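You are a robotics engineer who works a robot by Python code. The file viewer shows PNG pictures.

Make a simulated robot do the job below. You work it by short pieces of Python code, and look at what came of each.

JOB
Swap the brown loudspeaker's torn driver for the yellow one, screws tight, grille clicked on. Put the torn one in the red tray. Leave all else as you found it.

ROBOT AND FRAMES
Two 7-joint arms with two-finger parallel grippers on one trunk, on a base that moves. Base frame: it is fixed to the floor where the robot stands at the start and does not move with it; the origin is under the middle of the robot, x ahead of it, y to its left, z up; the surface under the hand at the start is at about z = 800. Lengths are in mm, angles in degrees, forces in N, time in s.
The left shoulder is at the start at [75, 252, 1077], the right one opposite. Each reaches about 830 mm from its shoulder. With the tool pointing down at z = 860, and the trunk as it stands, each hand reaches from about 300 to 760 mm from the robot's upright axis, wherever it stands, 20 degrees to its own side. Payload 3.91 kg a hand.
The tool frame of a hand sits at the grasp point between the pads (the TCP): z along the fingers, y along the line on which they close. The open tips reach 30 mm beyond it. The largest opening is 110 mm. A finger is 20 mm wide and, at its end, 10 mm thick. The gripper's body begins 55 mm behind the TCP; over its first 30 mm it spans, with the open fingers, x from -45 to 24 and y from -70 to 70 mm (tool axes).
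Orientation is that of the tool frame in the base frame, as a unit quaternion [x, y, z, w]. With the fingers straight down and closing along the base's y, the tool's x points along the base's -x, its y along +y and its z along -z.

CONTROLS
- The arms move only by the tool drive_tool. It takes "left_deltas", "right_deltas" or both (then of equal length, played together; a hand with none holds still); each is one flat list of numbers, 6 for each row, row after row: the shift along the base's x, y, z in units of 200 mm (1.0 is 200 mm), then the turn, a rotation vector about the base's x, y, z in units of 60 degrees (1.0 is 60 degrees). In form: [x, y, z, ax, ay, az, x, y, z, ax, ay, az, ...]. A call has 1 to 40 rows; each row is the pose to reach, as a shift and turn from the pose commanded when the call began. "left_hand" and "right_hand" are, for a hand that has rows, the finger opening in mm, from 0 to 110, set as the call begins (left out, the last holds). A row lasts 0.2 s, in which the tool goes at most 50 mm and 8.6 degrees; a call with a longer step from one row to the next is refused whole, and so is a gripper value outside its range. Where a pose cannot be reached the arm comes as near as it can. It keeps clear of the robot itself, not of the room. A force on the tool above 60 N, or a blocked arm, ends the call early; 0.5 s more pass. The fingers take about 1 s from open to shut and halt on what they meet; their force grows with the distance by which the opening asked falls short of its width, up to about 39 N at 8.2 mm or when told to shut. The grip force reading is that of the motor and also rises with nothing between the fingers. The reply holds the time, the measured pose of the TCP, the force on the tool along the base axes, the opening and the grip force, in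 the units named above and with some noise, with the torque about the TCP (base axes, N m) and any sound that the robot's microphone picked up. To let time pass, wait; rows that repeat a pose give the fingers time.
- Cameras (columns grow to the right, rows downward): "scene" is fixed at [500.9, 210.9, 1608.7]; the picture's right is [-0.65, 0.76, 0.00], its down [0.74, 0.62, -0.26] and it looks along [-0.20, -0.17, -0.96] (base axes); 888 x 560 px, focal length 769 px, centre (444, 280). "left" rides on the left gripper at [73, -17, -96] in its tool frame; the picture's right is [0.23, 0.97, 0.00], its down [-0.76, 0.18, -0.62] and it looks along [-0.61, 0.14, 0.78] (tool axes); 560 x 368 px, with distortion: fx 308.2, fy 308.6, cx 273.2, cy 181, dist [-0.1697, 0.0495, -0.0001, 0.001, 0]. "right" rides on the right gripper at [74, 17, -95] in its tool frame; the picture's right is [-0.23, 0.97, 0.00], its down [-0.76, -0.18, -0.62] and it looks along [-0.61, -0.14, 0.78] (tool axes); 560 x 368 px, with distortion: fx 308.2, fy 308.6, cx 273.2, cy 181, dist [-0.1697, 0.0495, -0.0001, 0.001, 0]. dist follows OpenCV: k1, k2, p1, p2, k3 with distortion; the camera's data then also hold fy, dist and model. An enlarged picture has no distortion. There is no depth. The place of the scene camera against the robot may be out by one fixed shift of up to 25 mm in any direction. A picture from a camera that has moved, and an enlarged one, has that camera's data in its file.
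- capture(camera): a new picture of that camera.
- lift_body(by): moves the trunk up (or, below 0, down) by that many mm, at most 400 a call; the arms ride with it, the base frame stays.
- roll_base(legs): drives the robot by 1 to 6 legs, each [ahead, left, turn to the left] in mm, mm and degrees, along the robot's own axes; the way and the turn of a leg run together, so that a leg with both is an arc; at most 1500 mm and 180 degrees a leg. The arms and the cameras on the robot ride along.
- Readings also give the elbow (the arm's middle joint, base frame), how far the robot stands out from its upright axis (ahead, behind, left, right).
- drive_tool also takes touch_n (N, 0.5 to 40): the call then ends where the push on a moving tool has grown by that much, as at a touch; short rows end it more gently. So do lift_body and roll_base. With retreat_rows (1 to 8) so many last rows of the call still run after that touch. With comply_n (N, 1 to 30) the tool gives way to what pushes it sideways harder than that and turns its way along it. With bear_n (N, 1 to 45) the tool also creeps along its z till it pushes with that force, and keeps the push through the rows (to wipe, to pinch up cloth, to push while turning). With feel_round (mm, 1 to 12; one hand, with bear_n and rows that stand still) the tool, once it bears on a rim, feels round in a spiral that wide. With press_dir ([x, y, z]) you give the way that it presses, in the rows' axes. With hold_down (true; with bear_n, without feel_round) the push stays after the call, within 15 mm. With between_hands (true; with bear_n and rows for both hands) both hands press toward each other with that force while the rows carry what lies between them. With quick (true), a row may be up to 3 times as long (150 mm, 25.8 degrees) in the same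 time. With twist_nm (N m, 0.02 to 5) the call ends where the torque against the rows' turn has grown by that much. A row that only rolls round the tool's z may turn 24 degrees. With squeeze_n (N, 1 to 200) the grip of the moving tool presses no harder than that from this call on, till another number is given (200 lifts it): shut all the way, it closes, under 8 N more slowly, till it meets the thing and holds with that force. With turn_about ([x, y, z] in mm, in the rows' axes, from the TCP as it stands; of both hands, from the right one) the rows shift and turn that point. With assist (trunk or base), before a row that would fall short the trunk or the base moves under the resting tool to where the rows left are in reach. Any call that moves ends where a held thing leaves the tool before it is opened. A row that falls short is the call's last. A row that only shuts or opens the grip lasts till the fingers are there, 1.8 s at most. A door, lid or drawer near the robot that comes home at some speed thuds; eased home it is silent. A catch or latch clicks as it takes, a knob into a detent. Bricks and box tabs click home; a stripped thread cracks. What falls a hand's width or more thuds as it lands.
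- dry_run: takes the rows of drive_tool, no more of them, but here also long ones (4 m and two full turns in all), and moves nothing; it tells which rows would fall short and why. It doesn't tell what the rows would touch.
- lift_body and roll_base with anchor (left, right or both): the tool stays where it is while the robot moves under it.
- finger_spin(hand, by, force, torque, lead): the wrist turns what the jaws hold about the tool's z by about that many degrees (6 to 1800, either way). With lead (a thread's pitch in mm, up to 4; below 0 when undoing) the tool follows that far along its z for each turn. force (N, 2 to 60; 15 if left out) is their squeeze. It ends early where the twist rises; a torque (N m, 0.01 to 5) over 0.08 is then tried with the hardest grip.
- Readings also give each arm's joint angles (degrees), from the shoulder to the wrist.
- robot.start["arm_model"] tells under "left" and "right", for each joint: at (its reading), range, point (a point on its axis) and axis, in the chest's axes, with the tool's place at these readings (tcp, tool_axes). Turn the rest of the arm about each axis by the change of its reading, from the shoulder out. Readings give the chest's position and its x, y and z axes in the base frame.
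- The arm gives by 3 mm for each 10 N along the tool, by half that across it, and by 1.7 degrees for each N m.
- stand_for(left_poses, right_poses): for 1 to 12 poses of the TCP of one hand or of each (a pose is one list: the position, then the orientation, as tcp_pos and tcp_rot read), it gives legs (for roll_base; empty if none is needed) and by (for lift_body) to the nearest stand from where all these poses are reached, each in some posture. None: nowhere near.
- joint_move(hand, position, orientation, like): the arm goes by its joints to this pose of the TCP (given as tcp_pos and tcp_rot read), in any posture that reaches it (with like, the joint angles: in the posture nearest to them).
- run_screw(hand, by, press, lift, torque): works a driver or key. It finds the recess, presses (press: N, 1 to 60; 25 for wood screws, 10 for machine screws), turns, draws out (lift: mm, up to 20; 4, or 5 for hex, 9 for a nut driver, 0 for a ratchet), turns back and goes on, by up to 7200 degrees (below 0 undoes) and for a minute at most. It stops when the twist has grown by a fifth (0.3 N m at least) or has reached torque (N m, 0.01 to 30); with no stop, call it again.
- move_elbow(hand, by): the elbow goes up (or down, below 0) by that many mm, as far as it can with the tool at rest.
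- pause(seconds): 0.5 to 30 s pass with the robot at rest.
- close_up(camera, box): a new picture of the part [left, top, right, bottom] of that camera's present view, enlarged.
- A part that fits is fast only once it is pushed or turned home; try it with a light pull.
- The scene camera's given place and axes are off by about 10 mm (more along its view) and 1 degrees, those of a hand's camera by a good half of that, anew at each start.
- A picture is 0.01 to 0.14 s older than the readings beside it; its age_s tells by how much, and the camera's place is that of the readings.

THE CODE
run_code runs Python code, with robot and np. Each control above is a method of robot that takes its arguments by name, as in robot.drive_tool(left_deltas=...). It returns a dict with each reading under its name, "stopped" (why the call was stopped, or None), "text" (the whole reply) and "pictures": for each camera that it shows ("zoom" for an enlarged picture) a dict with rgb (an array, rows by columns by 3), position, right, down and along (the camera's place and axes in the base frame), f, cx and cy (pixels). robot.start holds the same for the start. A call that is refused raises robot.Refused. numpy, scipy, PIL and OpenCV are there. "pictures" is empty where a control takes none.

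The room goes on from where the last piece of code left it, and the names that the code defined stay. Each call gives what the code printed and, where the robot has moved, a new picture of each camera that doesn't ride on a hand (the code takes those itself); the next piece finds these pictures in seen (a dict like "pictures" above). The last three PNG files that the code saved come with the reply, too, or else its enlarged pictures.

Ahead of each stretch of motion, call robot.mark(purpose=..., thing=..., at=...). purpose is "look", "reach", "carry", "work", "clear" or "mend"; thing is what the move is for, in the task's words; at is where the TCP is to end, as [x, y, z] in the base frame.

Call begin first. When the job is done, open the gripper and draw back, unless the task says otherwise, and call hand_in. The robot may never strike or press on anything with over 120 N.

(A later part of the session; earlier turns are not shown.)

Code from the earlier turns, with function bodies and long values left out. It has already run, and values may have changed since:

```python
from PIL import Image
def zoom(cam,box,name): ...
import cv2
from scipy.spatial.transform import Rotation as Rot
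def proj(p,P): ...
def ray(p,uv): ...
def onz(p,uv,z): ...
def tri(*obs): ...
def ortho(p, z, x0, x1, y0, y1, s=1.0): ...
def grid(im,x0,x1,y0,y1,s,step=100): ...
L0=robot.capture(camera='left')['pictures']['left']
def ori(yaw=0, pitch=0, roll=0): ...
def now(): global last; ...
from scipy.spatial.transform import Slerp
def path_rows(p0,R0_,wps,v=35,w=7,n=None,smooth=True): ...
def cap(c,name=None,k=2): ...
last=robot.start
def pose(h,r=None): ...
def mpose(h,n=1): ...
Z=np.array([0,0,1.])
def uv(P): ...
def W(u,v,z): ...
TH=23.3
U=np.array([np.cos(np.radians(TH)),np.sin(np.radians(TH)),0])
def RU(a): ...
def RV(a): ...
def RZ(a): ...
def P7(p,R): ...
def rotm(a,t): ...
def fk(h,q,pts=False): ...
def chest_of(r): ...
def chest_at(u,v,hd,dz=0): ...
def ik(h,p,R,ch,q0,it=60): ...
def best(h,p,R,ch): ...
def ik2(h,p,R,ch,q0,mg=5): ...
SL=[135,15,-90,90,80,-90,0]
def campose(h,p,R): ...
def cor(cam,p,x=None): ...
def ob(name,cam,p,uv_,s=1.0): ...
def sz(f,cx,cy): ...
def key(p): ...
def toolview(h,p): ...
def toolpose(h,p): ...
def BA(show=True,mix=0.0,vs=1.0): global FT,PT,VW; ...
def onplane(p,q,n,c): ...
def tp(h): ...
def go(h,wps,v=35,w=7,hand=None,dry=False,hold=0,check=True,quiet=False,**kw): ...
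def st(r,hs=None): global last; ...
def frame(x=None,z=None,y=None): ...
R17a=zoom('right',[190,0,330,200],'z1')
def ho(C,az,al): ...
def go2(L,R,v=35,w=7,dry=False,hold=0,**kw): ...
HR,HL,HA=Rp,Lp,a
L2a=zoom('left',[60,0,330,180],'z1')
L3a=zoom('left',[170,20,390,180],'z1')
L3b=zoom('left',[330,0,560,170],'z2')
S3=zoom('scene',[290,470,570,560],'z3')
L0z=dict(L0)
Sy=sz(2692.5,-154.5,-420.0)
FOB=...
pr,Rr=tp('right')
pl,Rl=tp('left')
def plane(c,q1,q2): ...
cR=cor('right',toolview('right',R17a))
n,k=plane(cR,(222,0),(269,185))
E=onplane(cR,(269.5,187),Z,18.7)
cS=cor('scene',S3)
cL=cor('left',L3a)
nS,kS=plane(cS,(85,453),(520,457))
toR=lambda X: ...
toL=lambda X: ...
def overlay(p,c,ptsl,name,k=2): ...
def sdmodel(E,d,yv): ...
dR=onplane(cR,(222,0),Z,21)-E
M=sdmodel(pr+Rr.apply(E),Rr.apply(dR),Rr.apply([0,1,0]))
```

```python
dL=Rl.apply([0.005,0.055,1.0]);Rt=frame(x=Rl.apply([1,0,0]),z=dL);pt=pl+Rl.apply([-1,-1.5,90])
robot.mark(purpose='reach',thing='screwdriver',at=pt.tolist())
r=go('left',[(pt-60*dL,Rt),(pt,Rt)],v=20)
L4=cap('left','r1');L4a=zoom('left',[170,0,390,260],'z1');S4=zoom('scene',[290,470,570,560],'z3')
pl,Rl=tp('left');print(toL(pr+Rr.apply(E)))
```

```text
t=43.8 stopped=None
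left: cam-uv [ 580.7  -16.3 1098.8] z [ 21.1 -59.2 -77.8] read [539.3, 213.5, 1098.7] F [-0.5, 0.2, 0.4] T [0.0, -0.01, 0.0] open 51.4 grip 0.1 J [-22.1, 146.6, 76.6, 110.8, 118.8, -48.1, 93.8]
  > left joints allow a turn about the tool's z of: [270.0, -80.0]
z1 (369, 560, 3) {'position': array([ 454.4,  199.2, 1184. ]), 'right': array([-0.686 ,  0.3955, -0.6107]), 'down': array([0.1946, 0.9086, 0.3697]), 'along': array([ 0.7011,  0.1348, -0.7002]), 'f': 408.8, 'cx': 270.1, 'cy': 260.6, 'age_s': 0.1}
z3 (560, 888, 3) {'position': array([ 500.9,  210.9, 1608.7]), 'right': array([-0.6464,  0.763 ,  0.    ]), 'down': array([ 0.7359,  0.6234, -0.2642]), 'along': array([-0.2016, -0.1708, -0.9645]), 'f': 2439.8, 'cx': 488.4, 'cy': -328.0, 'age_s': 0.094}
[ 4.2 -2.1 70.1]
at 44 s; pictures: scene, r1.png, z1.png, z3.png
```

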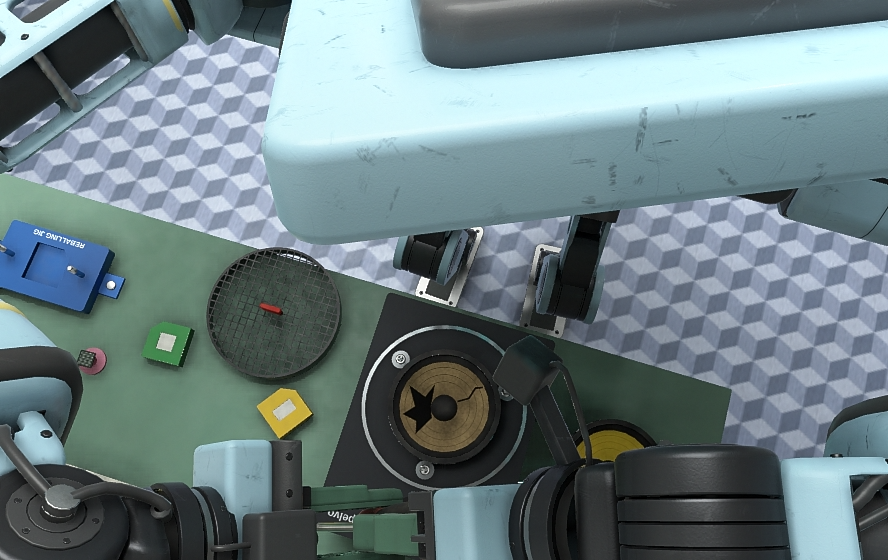

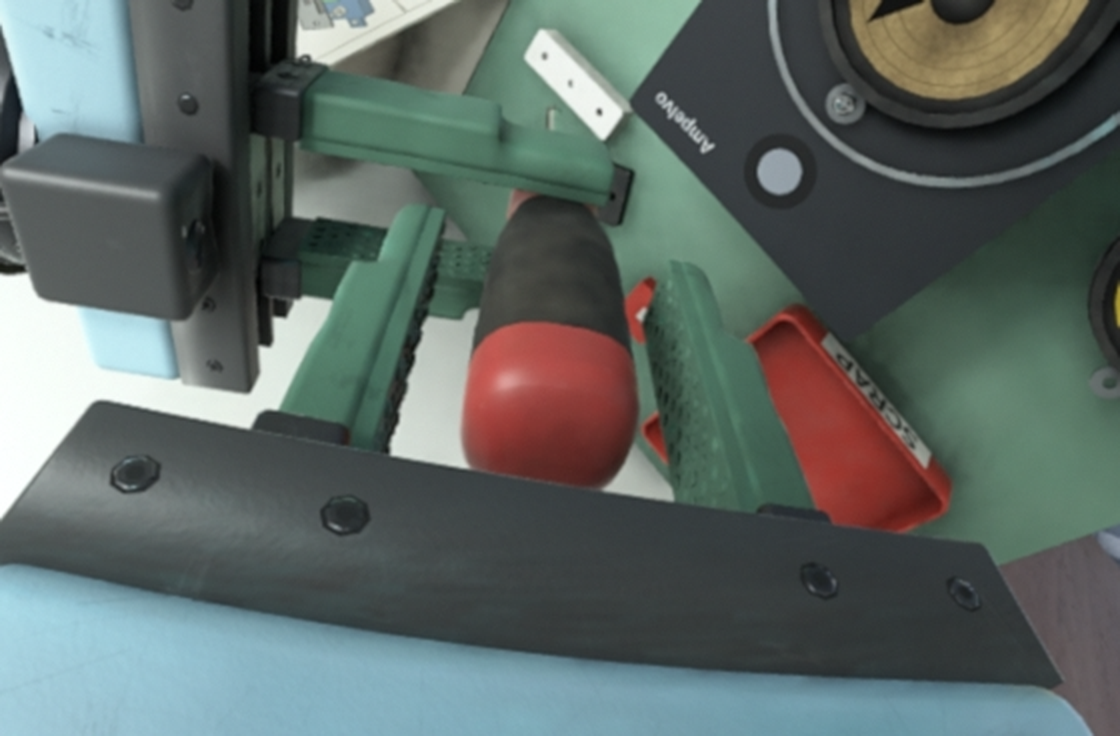

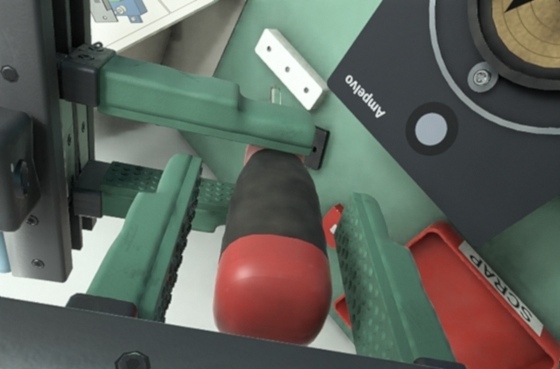

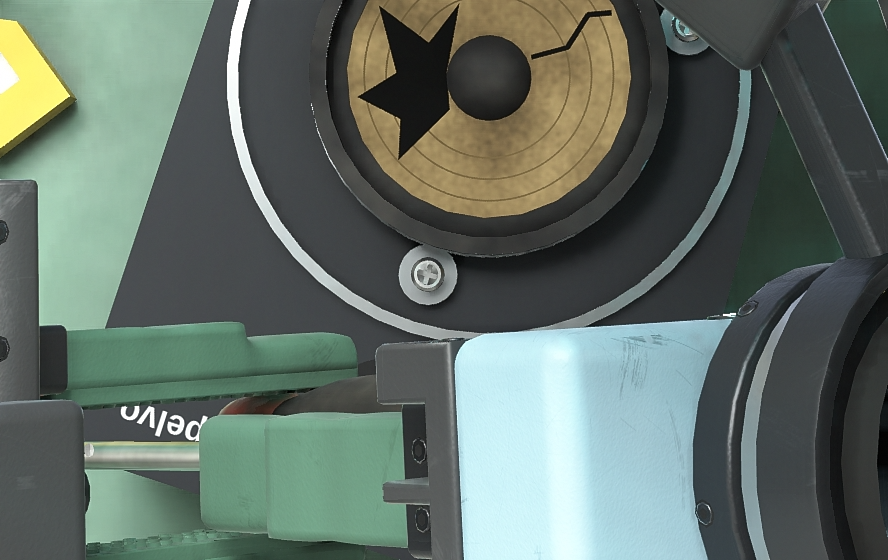

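```python
cS=cor('scene',S4);cL=cor('left',L4a)
pts=pl+Rl.apply([[10,-33,28],[-10,-33,28],[0,0,130],[0,0,70],[0,0,20],[0,0,-20]])
print(proj(cS,pts)[0].round())
M=sdmodel(pl+Rl.apply([0,0,70]),Rl.apply([0,0,1]),Rl.apply([0,1,0]))
overlay(L4a,cL,M,'a')
```

```text
[[216. 426.]
 [219. 535.]
 [101. 460.]
 [242. 463.]
 [381. 467.]
 [507. 470.]]
at 44 s; pictures: a.png
```

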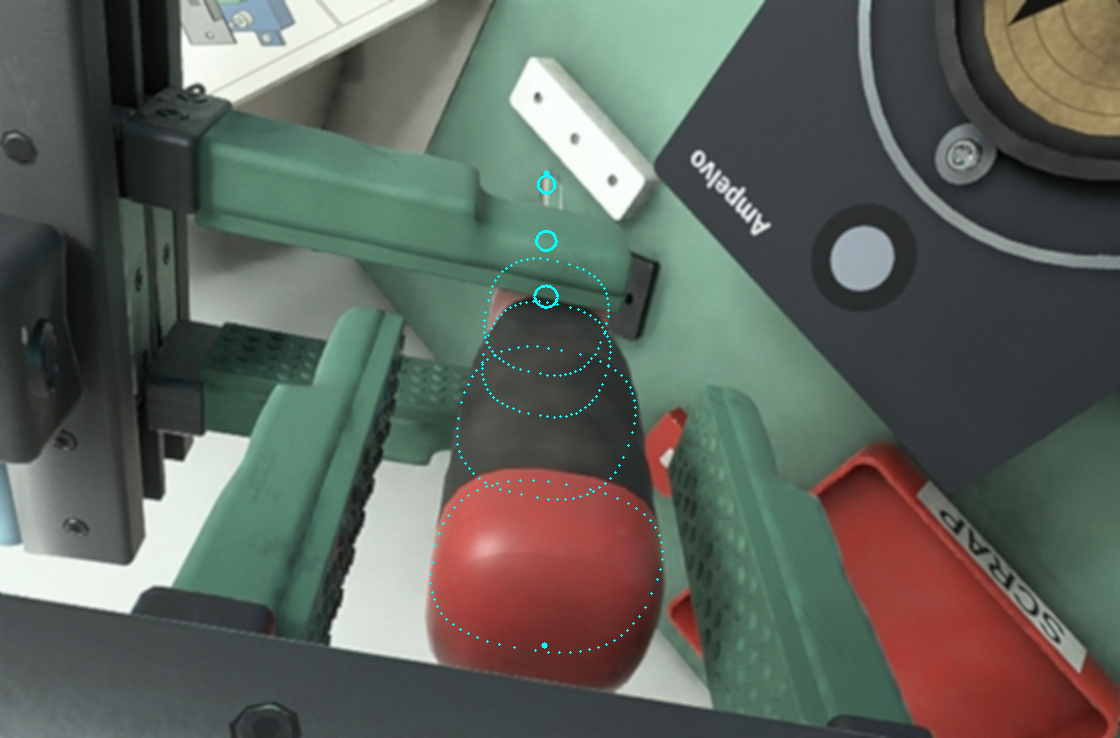

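```python
r=robot.drive_tool(left_deltas=[0]*6,left_hand=0);st(r)
HO_R=tp('right');HO_L=tp('left')
if 24<r['left_opening']<34:
    pr,Rr=HO_R
    robot.mark(purpose='clear',thing='screwdriver',at=(pr-Rr.apply([0,0,70])).tolist())
    r=robot.drive_tool(right_deltas=[0]*6,right_hand=44);st(r,'right')
    r=go('right',[(pr-Rr.apply([0,0,70]),Rr)],v=30)
    L5=cap('left','a');L5a=zoom('left',[240,30,310,110],'z1');R19=cap('right','r1');S5=zoom('scene',[200,470,450,560],'z3')
```

```text
t=44.3 stopped=None
left: cam-uv [ 580.8  -16.2 1098.5] z [ 21.1 -59.2 -77.8] read [539.3, 213.6, 1098.5] F [0.1, -0.6, 0.2] T [-0.01, 0.01, -0.02] open 29.2 grip 38.7 J [-22.0, 146.6, 76.5, 110.8, 118.9, -48.0, 93.7]
right: cam-uv [ 593.4  -62.3 1072.2] z [-25.7  69.9 -66.7] read [571.5, 179.0, 1073.1] F [1.0, -0.4, -0.7] T [-0.02, -0.02, 0.0] open 25.6 grip 39.5 J [127.9, 33.4, -78.4, 93.6, -47.5, 72.2, 130.6]
  > left joints allow a turn about the tool's z of: [270.0, -80.0]
t=44.9 stopped=None
right: cam-uv [ 593.6  -62.2 1072.2] z [-25.7  69.9 -66.7] read [571.5, 179.2, 1073.2] F [0.1, -0.7, -0.2] T [0.0, 0.01, 0.02] open 43.5 grip 0.1 J [127.9, 33.4, -78.3, 93.5, -47.5, 72.2, 130.6]
  > right joints allow a turn about the tool's z of: [80.0, -320.0]
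t=46.1 stopped=None
right: cam-uv [ 612.1 -111.5 1119.9] z [-25.6  69.9 -66.8] read [606.7, 140.5, 1119.8] F [-0.7, 0.5, -0.3] T [0.01, 0.03, 0.03] open 43.5 grip 0.0 J [131.2, 36.2, -75.4, 86.9, -43.5, 81.7, 127.7]
  > right joints allow a turn about the tool's z of: [80.0, -310.0]
z1 (369, 560, 3) {'position': array([ 454.6,  199.3, 1183.6]), 'right': array([-0.6867,  0.3956, -0.6098]), 'down': array([0.1946, 0.9084, 0.3701]), 'along': array([ 0.7004,  0.1355, -0.7008]), 'f': 1323.3, 'cx': 272.3, 'cy': 676.3, 'age_s': 0.076}
z3 (560, 888, 3) {'position': array([ 500.9,  210.9, 1608.7]), 'right': array([-0.6464,  0.763 ,  0.    ]), 'down': array([ 0.7359,  0.6234, -0.2642]), 'along': array([-0.2016, -0.1708, -0.9645]), 'f': 2732.5, 'cx': 866.7, 'cy': -434.6, 'age_s': 0.103}
at 46 s; pictures: scene, z1.png, r1.png, z3.png
```

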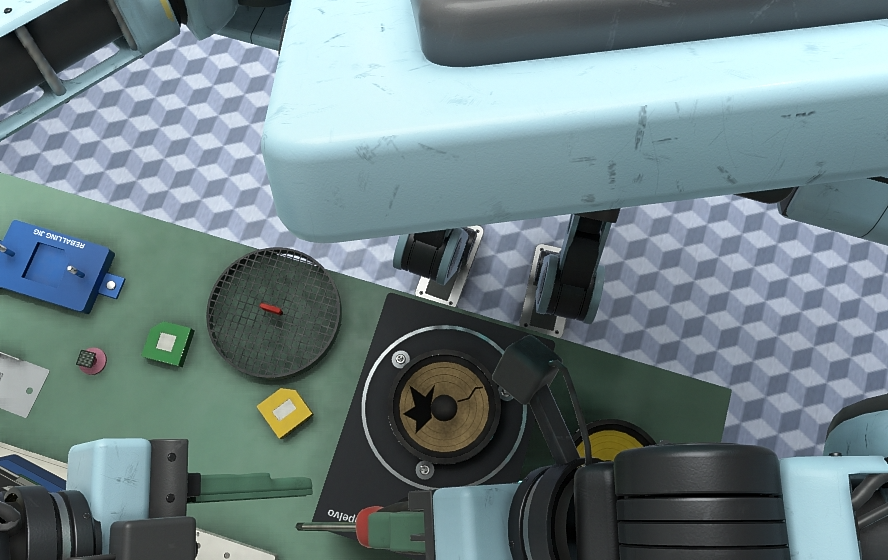

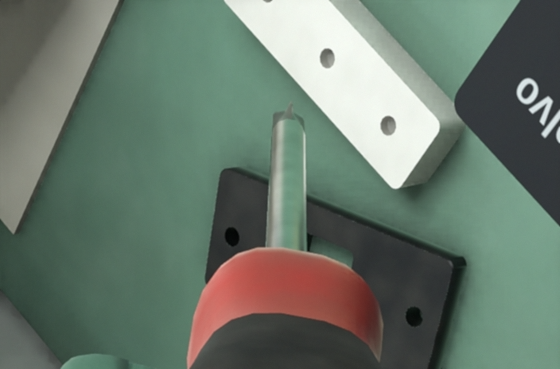

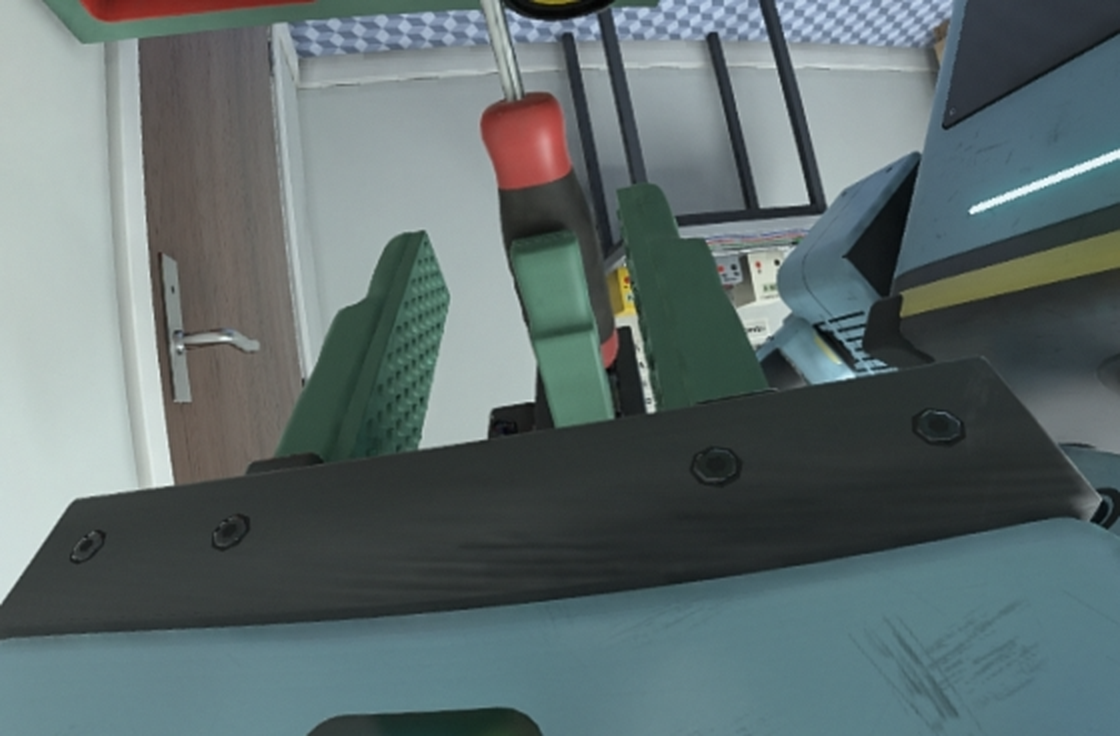

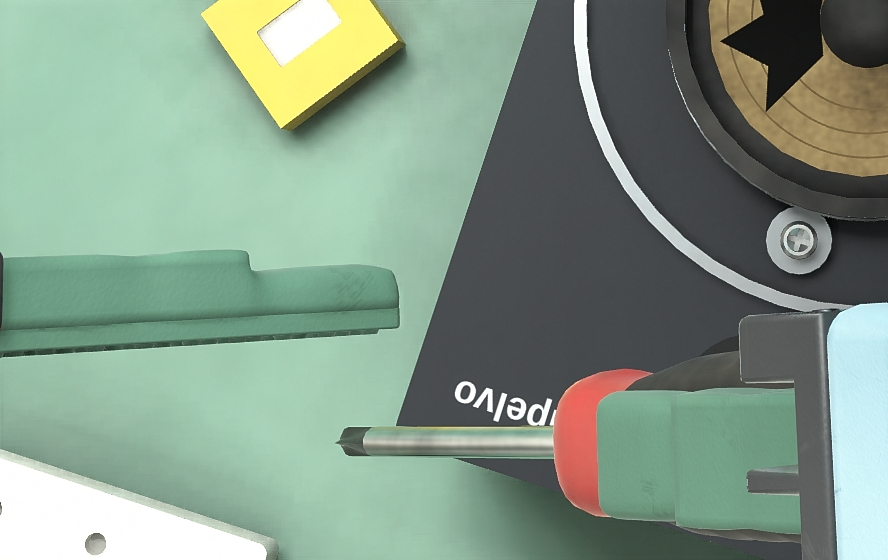

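```python
pl,Rl=tp('left')
cT=cor('left',toolview('left',L5a))
print('tip L',onplane(cT,(289.5,110),Z,170))
X,e=tri((cor('left',L5a),(289.5,110)),(cor('scene',S5),(338,441+10)));print(toL(X),e)
print(proj(cor('scene',S5),pl+Rl.apply([[0,0,170],[0,0,70]]))[0])
ch=chest_of(last)
q0=np.array(last['left_joint angles'])
for p,R in [(W(546,-36,1125),ori(TH-45)),(W(500,60,1130),ori(TH-45))]:
    q1,e=ik2('left',p,R,ch,SL);print(q1.round(),e)
    for t in np.linspace(0,1,9):
        pp,RR_=fk('left',q0+(q1-q0)*t);print('  ',uv(ch[0]+ch[1]@pp),uv(ch[0]+ch[1]@(pp+RR_@[0,0,170])))
Rw,_,_=ho(W(600,-215,1000),-60,30)
cw=cor('right',campose('right',*Rw));print(proj(cw,[PT['sA'],PT['sB'],PT['sC']])[0].round())
go('right',[Rw],dry=True)
for n in ['sA','sB','sC']:
    print(n,robot.stand_for(left_poses=[P7(PT[n]+[0,0,175],ori(TH-45)),P7(PT[n]+[0,0,195],ori(TH-135)),P7(PT[n]+[0,0,195],ori(TH+30))])['text'])
```

```text
tip L [  0.6978415    1.32639151 170.        ]
[ -0.9   1.8 175.2] [0.24, 0.24]
[[341.45345395 446.52401304]
 [592.17096687 452.63403146]]
[ 152.   11.  -86.   88.  120. -100.   36.] 0.0041098477388497
   [ 580.9  -16.8 1099.9] [ 616.6 -117.3  967.6]
   [ 639.9  176.8 1162.8] [ 726.1  108.6 1033.1]
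   [ 621.8  344.2 1183.6] [ 728.1  286.9 1064. ]
   [ 598.5  425.  1140.9] [ 705.3  348.7 1032.9]
   [ 613.1  398.  1087.1] [699.9 284.8 994.7]
   [ 640.4  286.3 1075.2] [683.  145.  990.8]
   [ 633.4  143.2 1100.7] [624.9   8.3 997.5]
   [ 588.3   24.5 1122.2] [558.8 -59.2 977.2]
   [ 546.  -36. 1125.] [546. -36. 955.]
[ 152.   28.  -82.  107.  124. -102.   40.] 0.004435302835637995
   [ 580.9  -16.8 1099.9] [ 616.6 -117.3  967.6]
   [ 625.   155.4 1153.2] [ 705.2   88.7 1019. ]
   [ 604.5  302.2 1179.3] [ 702.6  248.2 1051.4]
   [ 573.1  378.9 1155.8] [ 671.4  309.6 1035.7]
   [ 567.4  370.4 1116.8] [ 649.3  269.2 1007.5]
   [ 575.6  294.7 1101.7] [621.6 168.  998.2]
   [ 566.2  191.5 1113.3] [569.5  69.2 995.3]
   [ 532.9  103.8 1126.3] [515.2  26.5 975.9]
   [ 500.   60. 1130.] [500.  60. 960.]
[[343. 135.]
 [305. 175.]
 [254. 152.]]
every row is in reach
sA legs: []
by: 100.0
sB legs: []
by: 0.0
sC legs: []
by: 0.0
at 46 s; pictures: scene
```

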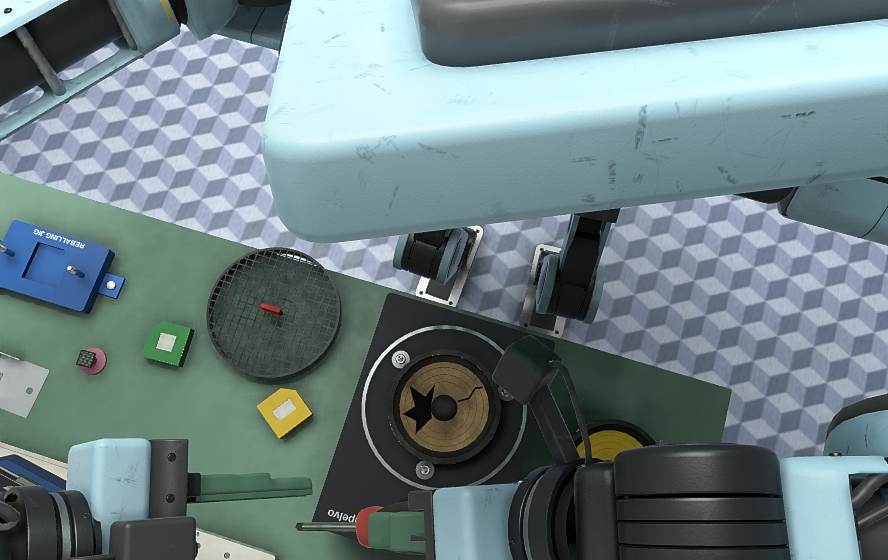

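```python
robot.mark(purpose='carry',thing='screwdriver',at=W(546,-30,1140).tolist())
r=go2([(W(575,45,1155),Slerp([0,1],Rot.concatenate([Rl,ori(TH-45)]))(0.2))],[(W(615,-190,1085),None),Rw],right_hand=90)
try:
    r=robot.joint_move(hand='left',position=W(546,-30,1140).tolist(),orientation=ori(TH-45).as_quat().tolist(),like=[152,11,-86,88,120,-100,36]);st(r)
except robot.Refused as e: print(e)
L6=cap('left','a');R20=cap('right','r1')
```

```text
t=47.9 stopped=None
left: cam-uv [ 574.8   46.  1156.5] z [ 11.4 -51.2 -85.2] read [510.0, 268.0, 1156.5] F [0.4, 0.4, -1.3] T [0.01, 0.0, 0.01] open 29.1 grip 39.2 J [-19.9, 142.0, 82.6, 102.8, 130.2, -68.6, 71.0]
right: cam-uv [ 604.5 -223.1 1014.6] z [-24.8  43.4 -86.6] read [642.1, 35.3, 1016.6] F [-0.7, 0.2, 1.4] T [0.04, 0.0, 0.01] open 89.3 grip 0.0 J [126.5, 47.3, -79.8, 94.5, -56.8, 92.9, 112.3]
  > left joints allow a turn about the tool's z of: [250.0, -110.0]
  > right joints allow a turn about the tool's z of: [90.0, -290.0]
it found no way there; nothing moved
at 48 s; pictures: scene, a.png, r1.png
```

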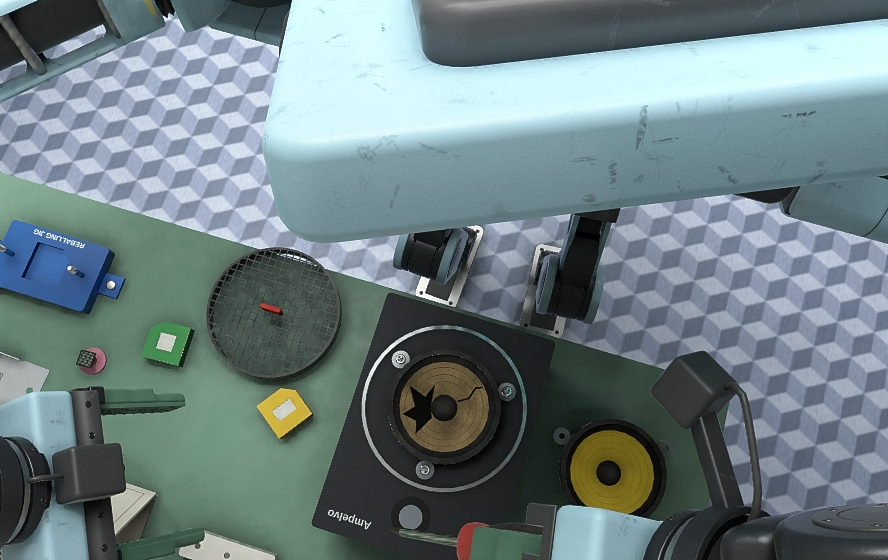

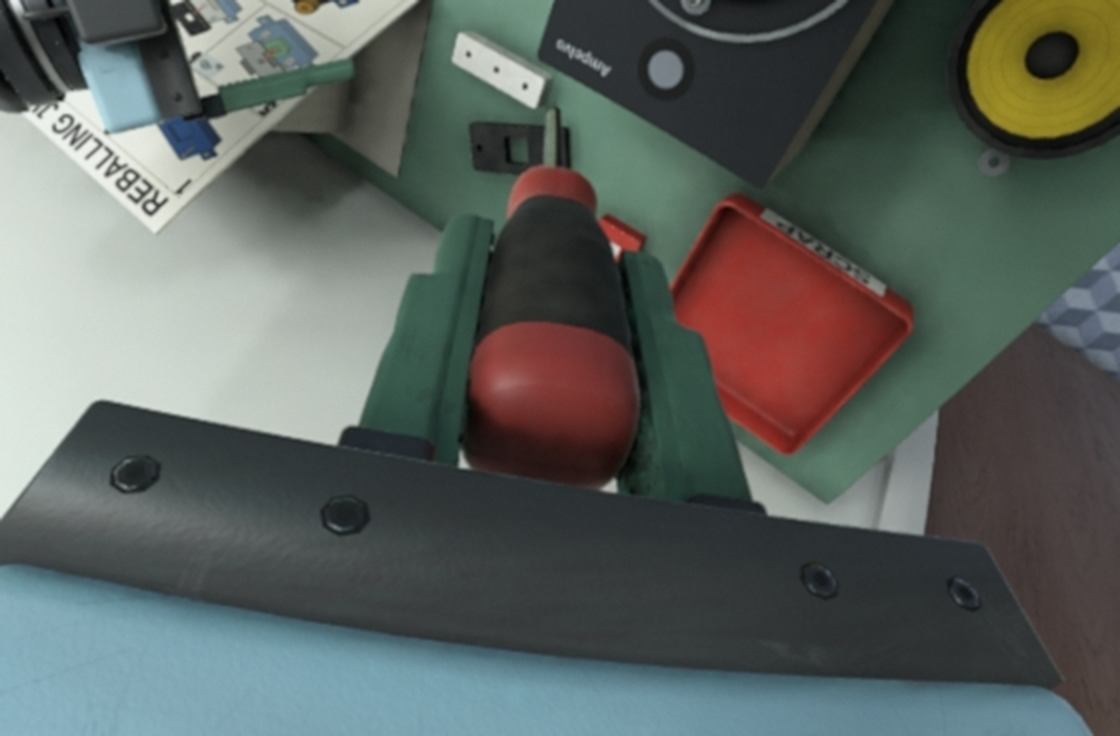

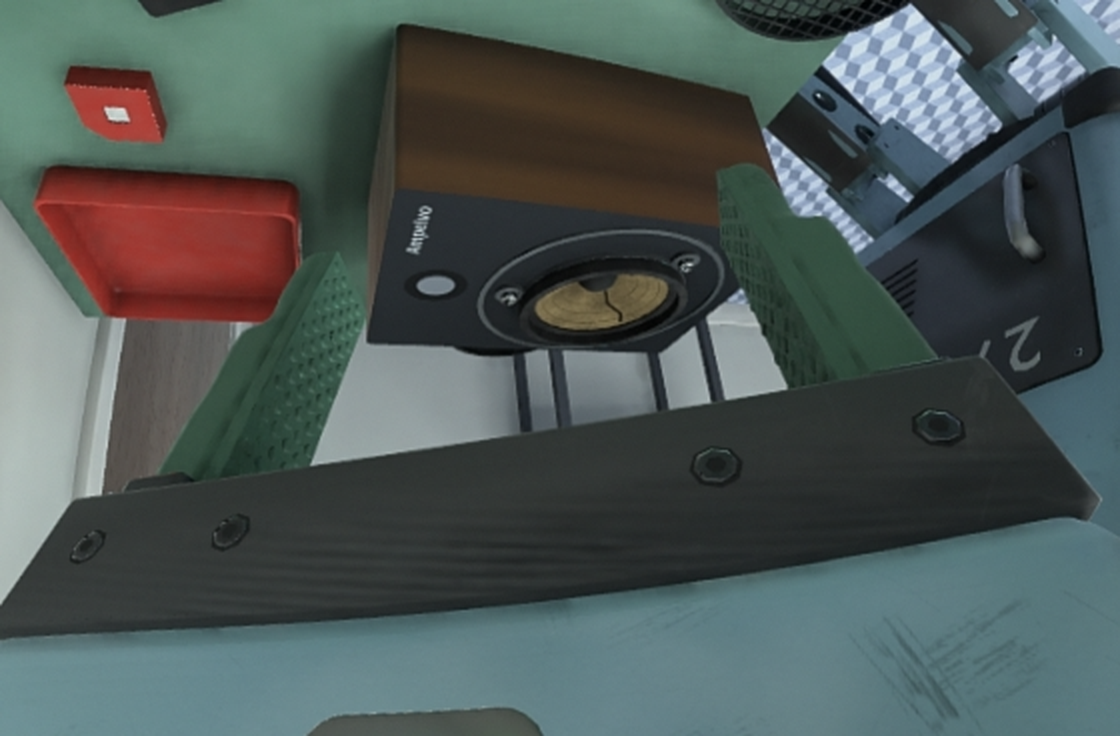

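```python
ch=chest_of(last);q0=np.array(last['left_joint angles']);p0=tp('left')[0]
for vv in [130,180,230,280]:
    p=W(540,vv,1140);R=ori(TH-45)
    q1,e=ik2('left',p,R,ch,[150,30,-80,100,120,-100,30])
    dev=0;umax=0
    for t in np.linspace(0,1,21):
        pp,RR_=fk('left',q0+(q1-q0)*t);X=ch[0]+ch[1]@pp
        s=np.clip((X-p0)@(p-p0)/np.sum((p-p0)**2),0,1);dev=max(dev,np.linalg.norm(X-p0-s*(p-p0)));umax=max(umax,(ch[0]+ch[1]@(pp+RR_@[0,0,170]))@U)
    print(vv,q1.round(),e,dev,umax)
    if dev<200:
        try:
            r=robot.joint_move(hand='left',position=p.tolist(),orientation=R.as_quat().tolist(),like=q1.tolist());st(r);break
        except robot.Refused as e: print(e)
L7=cap('left','a')
```

```text
130 [ 155.   37.  -88.  103.  122. -105.   26.] 0.005545742557609251 281.5823155683205 654.8932421341265
180 [ 156.   44.  -89.  105.  122. -107.   21.] 0.006390956691725673 235.19106133903938 652.1810606727919
230 [ 157.   51.  -90.  106.  120. -109.   15.] 0.0076076674151860256 193.3494166024484 650.8161528667097
it found no way there; nothing moved
280 [ 162.   57.  -97.  105.  119. -110.    7.] 0.012695231910965983 158.24478930317855 651.8227877720102
it found no way there; nothing moved
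at 48 s; pictures: scene, a.png
```

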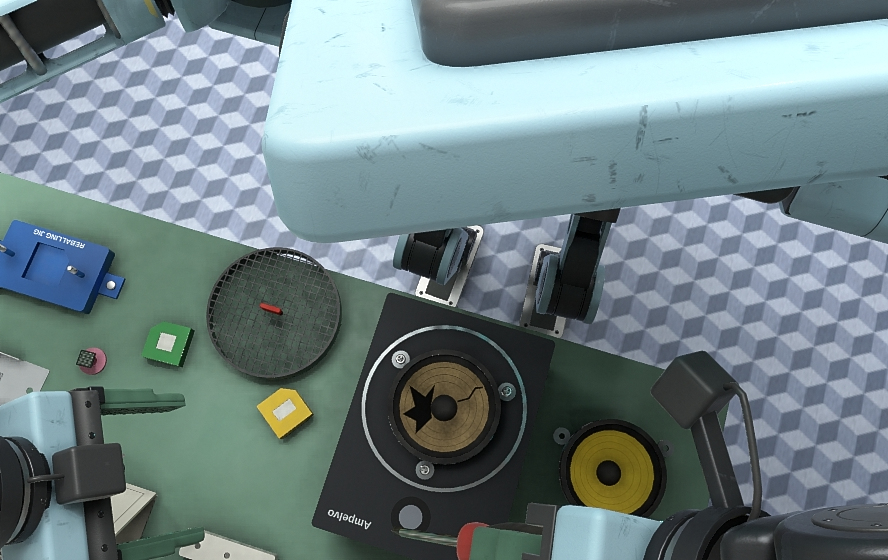

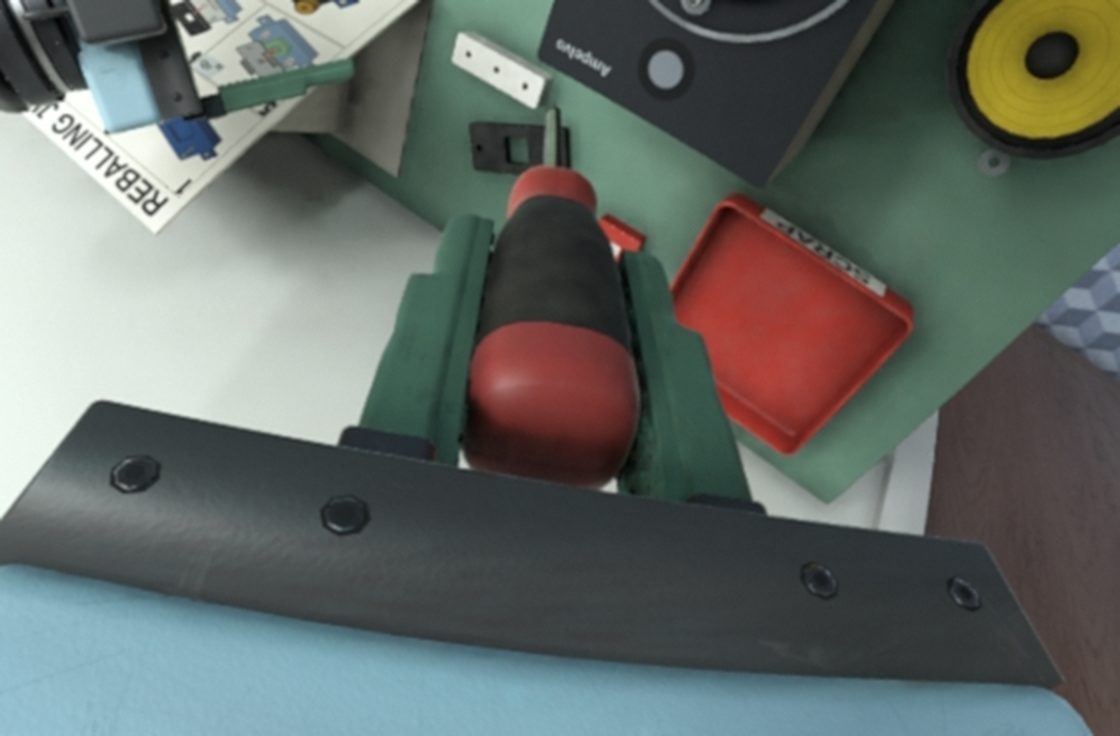

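```python
cands=[]
for uu in [500,560]:
  for vv in [230,280,330]:
    for zz in [1090,1120]:
        p=W(uu,vv,zz);R=ori(TH-45)
        q1,e=ik2('left',p,R,ch,[130,50,-65,100,115,-100,20])
        dev=0;zmin=1e9;tz=1e9
        for t in np.linspace(0,1,21):
            pp,RR_=fk('left',q0+(q1-q0)*t);X=ch[0]+ch[1]@pp
            s=np.clip((X-p0)@(p-p0)/np.sum((p-p0)**2),0,1);dev=max(dev,np.linalg.norm(X-p0-s*(p-p0)));zmin=min(zmin,X[2])
        print(uu,vv,zz,q1.round(),round(e,1),round(dev),round(zmin))
        if dev<195 and zmin>zz-45 and e<1: cands.append((vv,-zz,p,R,q1))
cands.sort(key=lambda c:c[:2])
for c in cands:
    try:
        r=robot.joint_move(hand='left',position=c[2].tolist(),orientation=c[3].as_quat().tolist(),like=c[4].tolist());st(r);break
    except robot.Refused as e: print(uv(c[2]),e)
L7=cap('left','a')
```

```text
500 230 1090 [ 152.   57.  -87.  120.  119. -106.   22.] 0.0 173 1077
500 230 1120 [ 155.   56.  -87.  116.  122. -108.   21.] 0.0 172 1098
500 280 1090 [ 153.   65.  -88.  119.  117. -109.   14.] 0.0 140 1074
500 280 1120 [ 160.   63.  -93.  115.  121. -110.   13.] 0.0 137 1095
500 330 1090 [ 161.   71.  -98.  117.  116. -110.    4.] 0.0 116 1072
500 330 1120 [ 165.   69.  -99.  114.  118. -110.    4.] 10.3 109 1090
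560 230 1090 [ 152.   52.  -93.  108.  115. -104.   14.] 0.0 202 1064
560 230 1120 [ 155.   50.  -92.  105.  117. -107.   13.] 0.0 203 1082
560 280 1090 [ 153.   58.  -94.  107.  113. -107.    7.] 0.0 168 1061
560 280 1120 [ 156.   56.  -94.  104.  115. -109.    6.] 0.0 168 1079
560 330 1090 [ 154.   64.  -95.  105.  111. -109.   -1.] 0.0 141 1059
560 330 1120 [ 161.   61. -101.  101.  114. -110.   -3.] 0.0 139 1075
[ 500.  230. 1120.] it found no way there; nothing moved
[ 500.  230. 1090.] it found no way there; nothing moved
[ 500.  280. 1120.] it found no way there; nothing moved
[ 560.  280. 1120.] it found no way there; nothing moved
[ 500.  280. 1090.] it found no way there; nothing moved
[ 560.  280. 1090.] it found no way there; nothing moved
[ 560.  330. 1120.] it found no way there; nothing moved
[ 500.  330. 1090.] it found no way there; nothing moved
[ 560.  330. 1090.] it found no way there; nothing moved
at 48 s; pictures: scene, a.png
```

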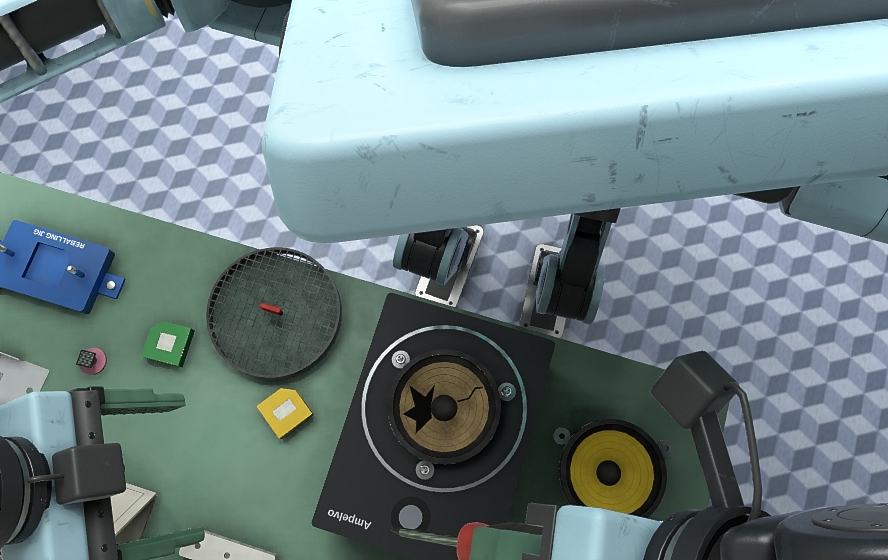

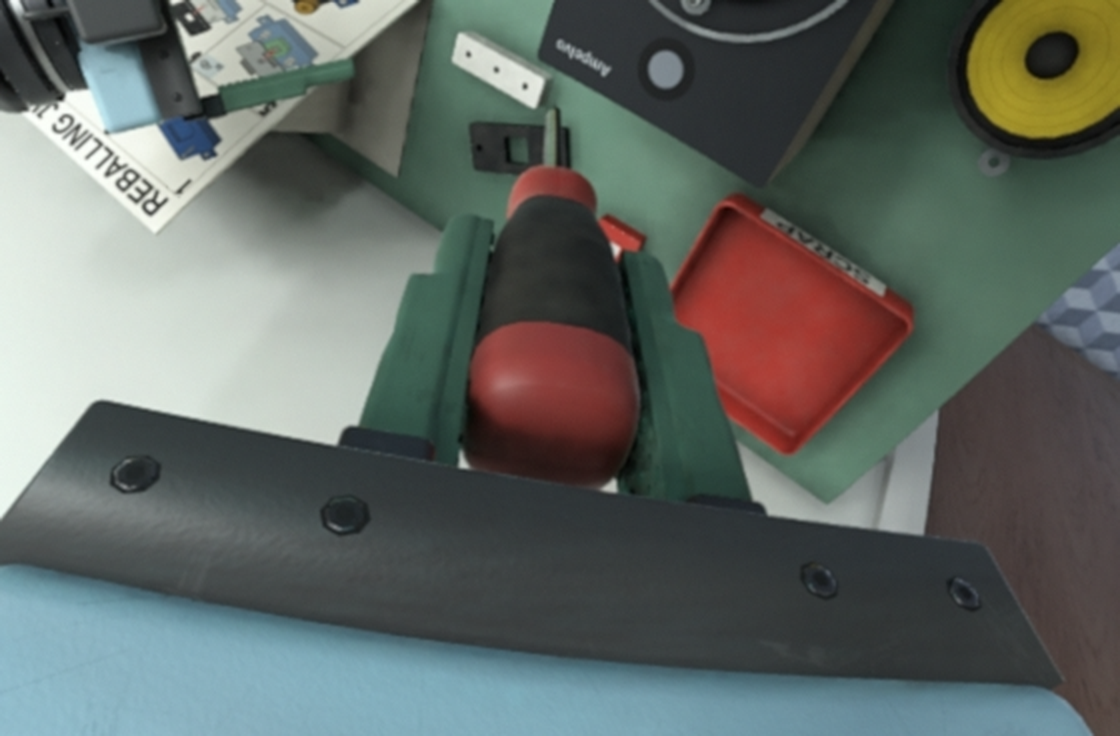

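```python
import time
pl,Rl=tp('left');goal=(W(546,-36,1110),ori(TH-45))
t0=time.time()
for via in [(450,350,1080),(450,450,1080),(400,450,1050),(500,450,1050),(500,550,1050),(400,550,1050),(350,500,1000),(450,450,1000),(550,350,1050),(600,450,1080),(400,350,1050)]:
    for R in [ori(TH-45),Rl]:
        rows=path_rows(pl,Rl,[(W(*via),R),goal],v=45)
        try: tx=robot.dry_run(left_deltas=rows)['text']
        except robot.Refused as e: tx=str(e)
        print(via,len(rows)//6,tx[:200])
print(time.time()-t0)
```

```text
(450, 350, 1080) 19 left hand would fall short: row 16, 17, 18, 19 (row 16: joint 2 at its end (1 is at the shoulder); short by 22.0 mm and 0.0 degrees; another posture of the arm reaches the last pose; with assist the r
(450, 350, 1080) 18 left hand would fall short: row 16, 17, 18 (row 16: joint 2 at its end (1 is at the shoulder); short by 40.0 mm and 6.0 degrees; another posture of the arm reaches the last pose; with assist the robot
(450, 450, 1080) 22 left hand would fall short: row 19, 20, 21, 22 (row 19: joint 2 at its end (1 is at the shoulder); short by 21.0 mm and 0.0 degrees; another posture of the arm reaches the last pose; with assist the r
(450, 450, 1080) 22 left hand would fall short: row 20, 21, 22 (row 20: joint 2 at its end (1 is at the shoulder); short by 44.0 mm and 5.0 degrees; another posture of the arm reaches the last pose; with assist the robot
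(400, 450, 1050) 23 left hand would fall short: row 10, 20, 21, 22, 23 (row 10: joint 6 at its end (1 is at the shoulder); short by 37.0 mm and 5.0 degrees; another posture of the arm reaches the last pose; with assist t
(400, 450, 1050) 23 left hand would fall short: row 21, 22, 23 (row 21: joint 2 at its end (1 is at the shoulder); short by 44.0 mm and 5.0 degrees; another posture of the arm reaches the last pose; with assist the robot
(500, 450, 1050) 22 left hand would fall short: row 19, 20, 21, 22 (row 19: joint 2 at its end (1 is at the shoulder); short by 24.0 mm and 1.0 degrees; another posture of the arm reaches the last pose; with assist the r
(500, 450, 1050) 22 left hand would fall short: row 20, 21, 22 (row 20: joint 2 at its end (1 is at the shoulder); short by 45.0 mm and 6.0 degrees; another posture of the arm reaches the last pose; with assist the robot
(500, 550, 1050) 26 left hand would fall short: row 23, 24, 25, 26 (row 23: joint 2 at its end (1 is at the shoulder); short by 22.0 mm and 0.0 degrees; another posture of the arm reaches the last pose; with assist the r
(500, 550, 1050) 26 left hand would fall short: row 24, 25, 26 (row 24: joint 2 at its end (1 is at the shoulder); short by 48.0 mm and 5.0 degrees; another posture of the arm reaches the last pose; with assist the robot
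(400, 550, 1050) 27 left hand would fall short: row 24, 25, 26, 27 (row 24: joint 2 at its end (1 is at the shoulder); short by 20.0 mm and 0.0 degrees; another posture of the arm reaches the last pose; with assist the r
(400, 550, 1050) 27 left hand would fall short: row 25, 26, 27 (row 25: joint 2 at its end (1 is at the shoulder); short by 45.0 mm and 5.0 degrees; another posture of the arm reaches the last pose; with assist the robot
(350, 500, 1000) 26 left hand would fall short: row 23, 24, 25, 26 (row 23: joint 2 at its end (1 is at the shoulder); short by 19.0 mm and 0.0 degrees; another posture of the arm reaches the last pose; with assist the r
(350, 500, 1000) 26 left hand would fall short: row 24, 25, 26 (row 24: joint 2 at its end (1 is at the shoulder); short by 46.0 mm and 5.0 degrees; another posture of the arm reaches the last pose; with assist the robot
(450, 450, 1000) 23 left hand would fall short: row 20, 21, 22, 23 (row 20: joint 2 at its end (1 is at the shoulder); short by 22.0 mm and 0.0 degrees; another posture of the arm reaches the last pose; with assist the r
(450, 450, 1000) 23 left hand would fall short: row 21, 22, 23 (row 21: joint 2 at its end (1 is at the shoulder); short by 44.0 mm and 5.0 degrees; another posture of the arm reaches the last pose; with assist the robot
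(550, 350, 1050) 19 left hand would fall short: row 16, 17, 18, 19 (row 16: joint 2 at its end (1 is at the shoulder); short by 29.0 mm and 0.0 degrees; another posture of the arm reaches the last pose; with assist the r
(550, 350, 1050) 17 left hand would fall short: row 15, 16, 17 (row 15: joint 2 at its end (1 is at the shoulder); short by 41.0 mm and 6.0 degrees; another posture of the arm reaches the last pose; with assist the robot
(600, 450, 1080) 22 left hand would fall short: row 19, 20, 21, 22 (row 19: joint 2 at its end (1 is at the shoulder); short by 38.0 mm and 0.0 degrees; another posture of the arm reaches the last pose; with assist the r
(600, 450, 1080) 22 left hand would fall short: row 19, 20, 21, 22 (row 19: joint 2 at its end (1 is at the shoulder); short by 11.0 mm and 1.0 degrees; another posture of the arm reaches the last pose; with assist the r
(400, 350, 1050) 19 left hand would fall short: row 16, 17, 18, 19 (row 16: joint 2 at its end (1 is at the shoulder); short by 19.0 mm and 0.0 degrees; another posture of the arm reaches the last pose; with assist the r
(400, 350, 1050) 19 left hand would fall short: row 17, 18, 19 (row 17: joint 2 at its end (1 is at the shoulder); short by 39.0 mm and 6.0 degrees; another posture of the arm reaches the last pose; with assist the robot
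13.49151062965393
at 48 s; pictures: scene
```

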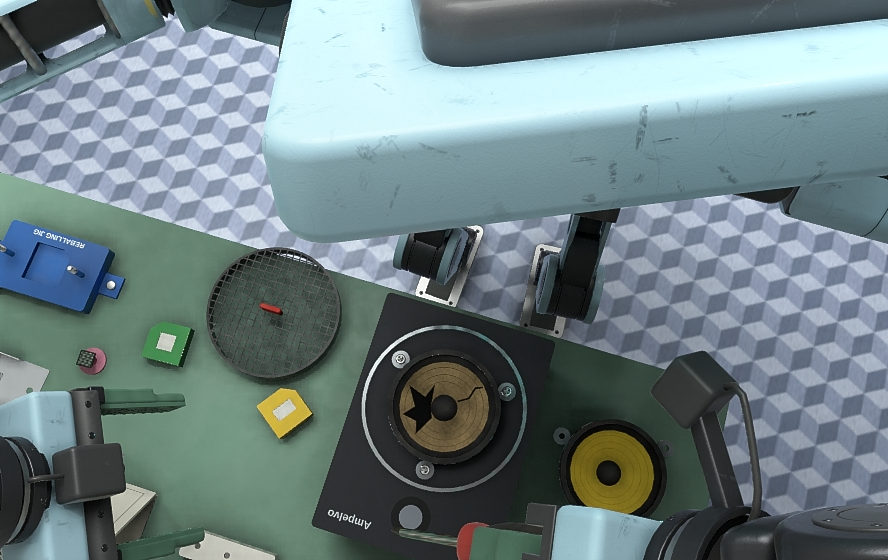

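```python
qg,e=ik2('left',W(546,-30,1130),ori(TH-45),ch,SL)
def fkw(h,q,ch):
    pp,RR_=fk(h,q);return ch[0]+ch[1]@pp,Rot.from_matrix(ch[1]@RR_)
for qm in [(q0+qg)/2,np.array([66,78,0,120,120,-80,55.])]:
    p,R=fkw('left',qm,ch);print(qm.round(),uv(p),uv(p+R.apply([0,0,171])))
    for qa,qb in [(q0,qm),(qm,qg)]:
        for t in [.25,.5,.75]:
            p_,R_=fkw('left',qa+(qb-qa)*t,ch);print('    ',uv(p_),uv(p_+R_.apply([0,0,171])))
try:
    r=robot.joint_move(hand='left',position=p.tolist(),orientation=R.as_quat().tolist(),like=qm.tolist());st(r)
except robot.Refused as e: print(e)
```

```text
[ 66.  77.  -2.  95. 125. -84.  53.] [ 587.5  403.4 1100.1] [ 654.4  274.9 1009.2]
     [ 604.3  219.6 1204.5] [ 668.7  149.4 1062.4]
     [ 580.   366.4 1206.4] [ 665.6  294.  1077.2]
     [ 564.1  433.9 1154.7] [ 651.5  337.7 1043.6]
     [ 621.6  294.2 1088.4] [ 645.6  146.9 1005. ]
     [ 621.3  153.5 1112.4] [ 600.1   19.9 1007.8]
     [ 582.6   33.7 1131.3] [548.1 -47.1 984.6]
[ 66.  78.   0. 120. 120. -80.  55.] [ 529.9  295.4 1096.8] [587.3 179.3 985.3]
     [ 584.5  197.5 1183.5] [ 644.   131.6 1037.3]
     [ 555.2  310.3 1175.1] [ 631.6  244.3 1037. ]
     [ 532.5  344.5 1132.8] [ 608.5  256.7 1007.2]
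     [ 564.1  230.1 1095.8] [586.2  93.3 995.5]
     [ 575.1  124.9 1112.7] [ 5.573e+02 -2.000e-01  9.975e+02]
     [ 558.8   25.9 1125.6] [528.5 -49.8 975.3]
t=51.2 stopped=None
left: cam-uv [ 530.   296.4 1095.1] z [ 33.4 -67.7 -65.5] read [370.4, 481.1, 1096.3] F [0.7, -0.4, -0.7] T [0.01, 0.04, -0.02] open 29.1 grip 38.8 J [49.5, 105.6, -1.2, 119.7, 142.7, -58.1, 34.6]
right: cam-uv [ 604.8 -223.2 1014.4] z [-24.8  43.5 -86.6] read [642.3, 35.4, 1016.4] F [0.0, -1.0, -0.9] T [0.0, 0.01, -0.02] open 89.3 grip 0.0 J [127.6, 47.5, -81.3, 94.5, -56.1, 92.3, 111.9]
at 51 s; pictures: scene
```

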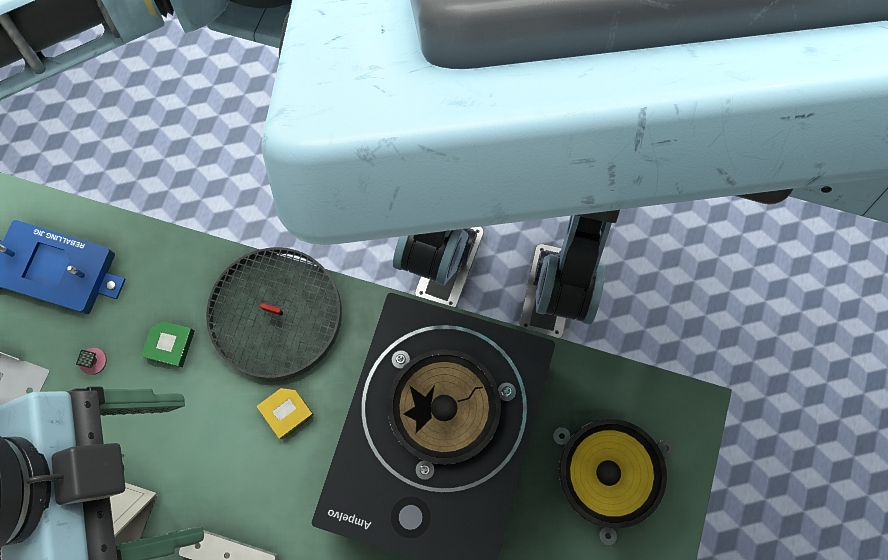

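```python
q0=np.array(last['left_joint angles']);ch=chest_of(last)
for t in [.2,.4,.6,.8]:
    p_,R_=fkw('left',q0+(qg-q0)*t,ch);print('    ',uv(p_),uv(p_+R_.apply([0,0,171])))
try:
    r=robot.joint_move(hand='left',position=W(546,-30,1130).tolist(),orientation=ori(TH-45).as_quat().tolist(),like=qg.tolist());st(r)
except robot.Refused as e: print(e)
L7=cap('left','a')
```

```text
[ 550.2  300.7 1085.1] [597.1 160.7 998.9]
     [ 577.8  235.1 1081.6] [ 588.9   83.3 1003.5]
     [ 585.7  130.4 1098.2] [556.6  -4.7 997.5]
     [ 567.    31.5 1115.9] [527.9 -50.3 970.9]
it found no way there; nothing moved
at 51 s; pictures: scene, a.png
```

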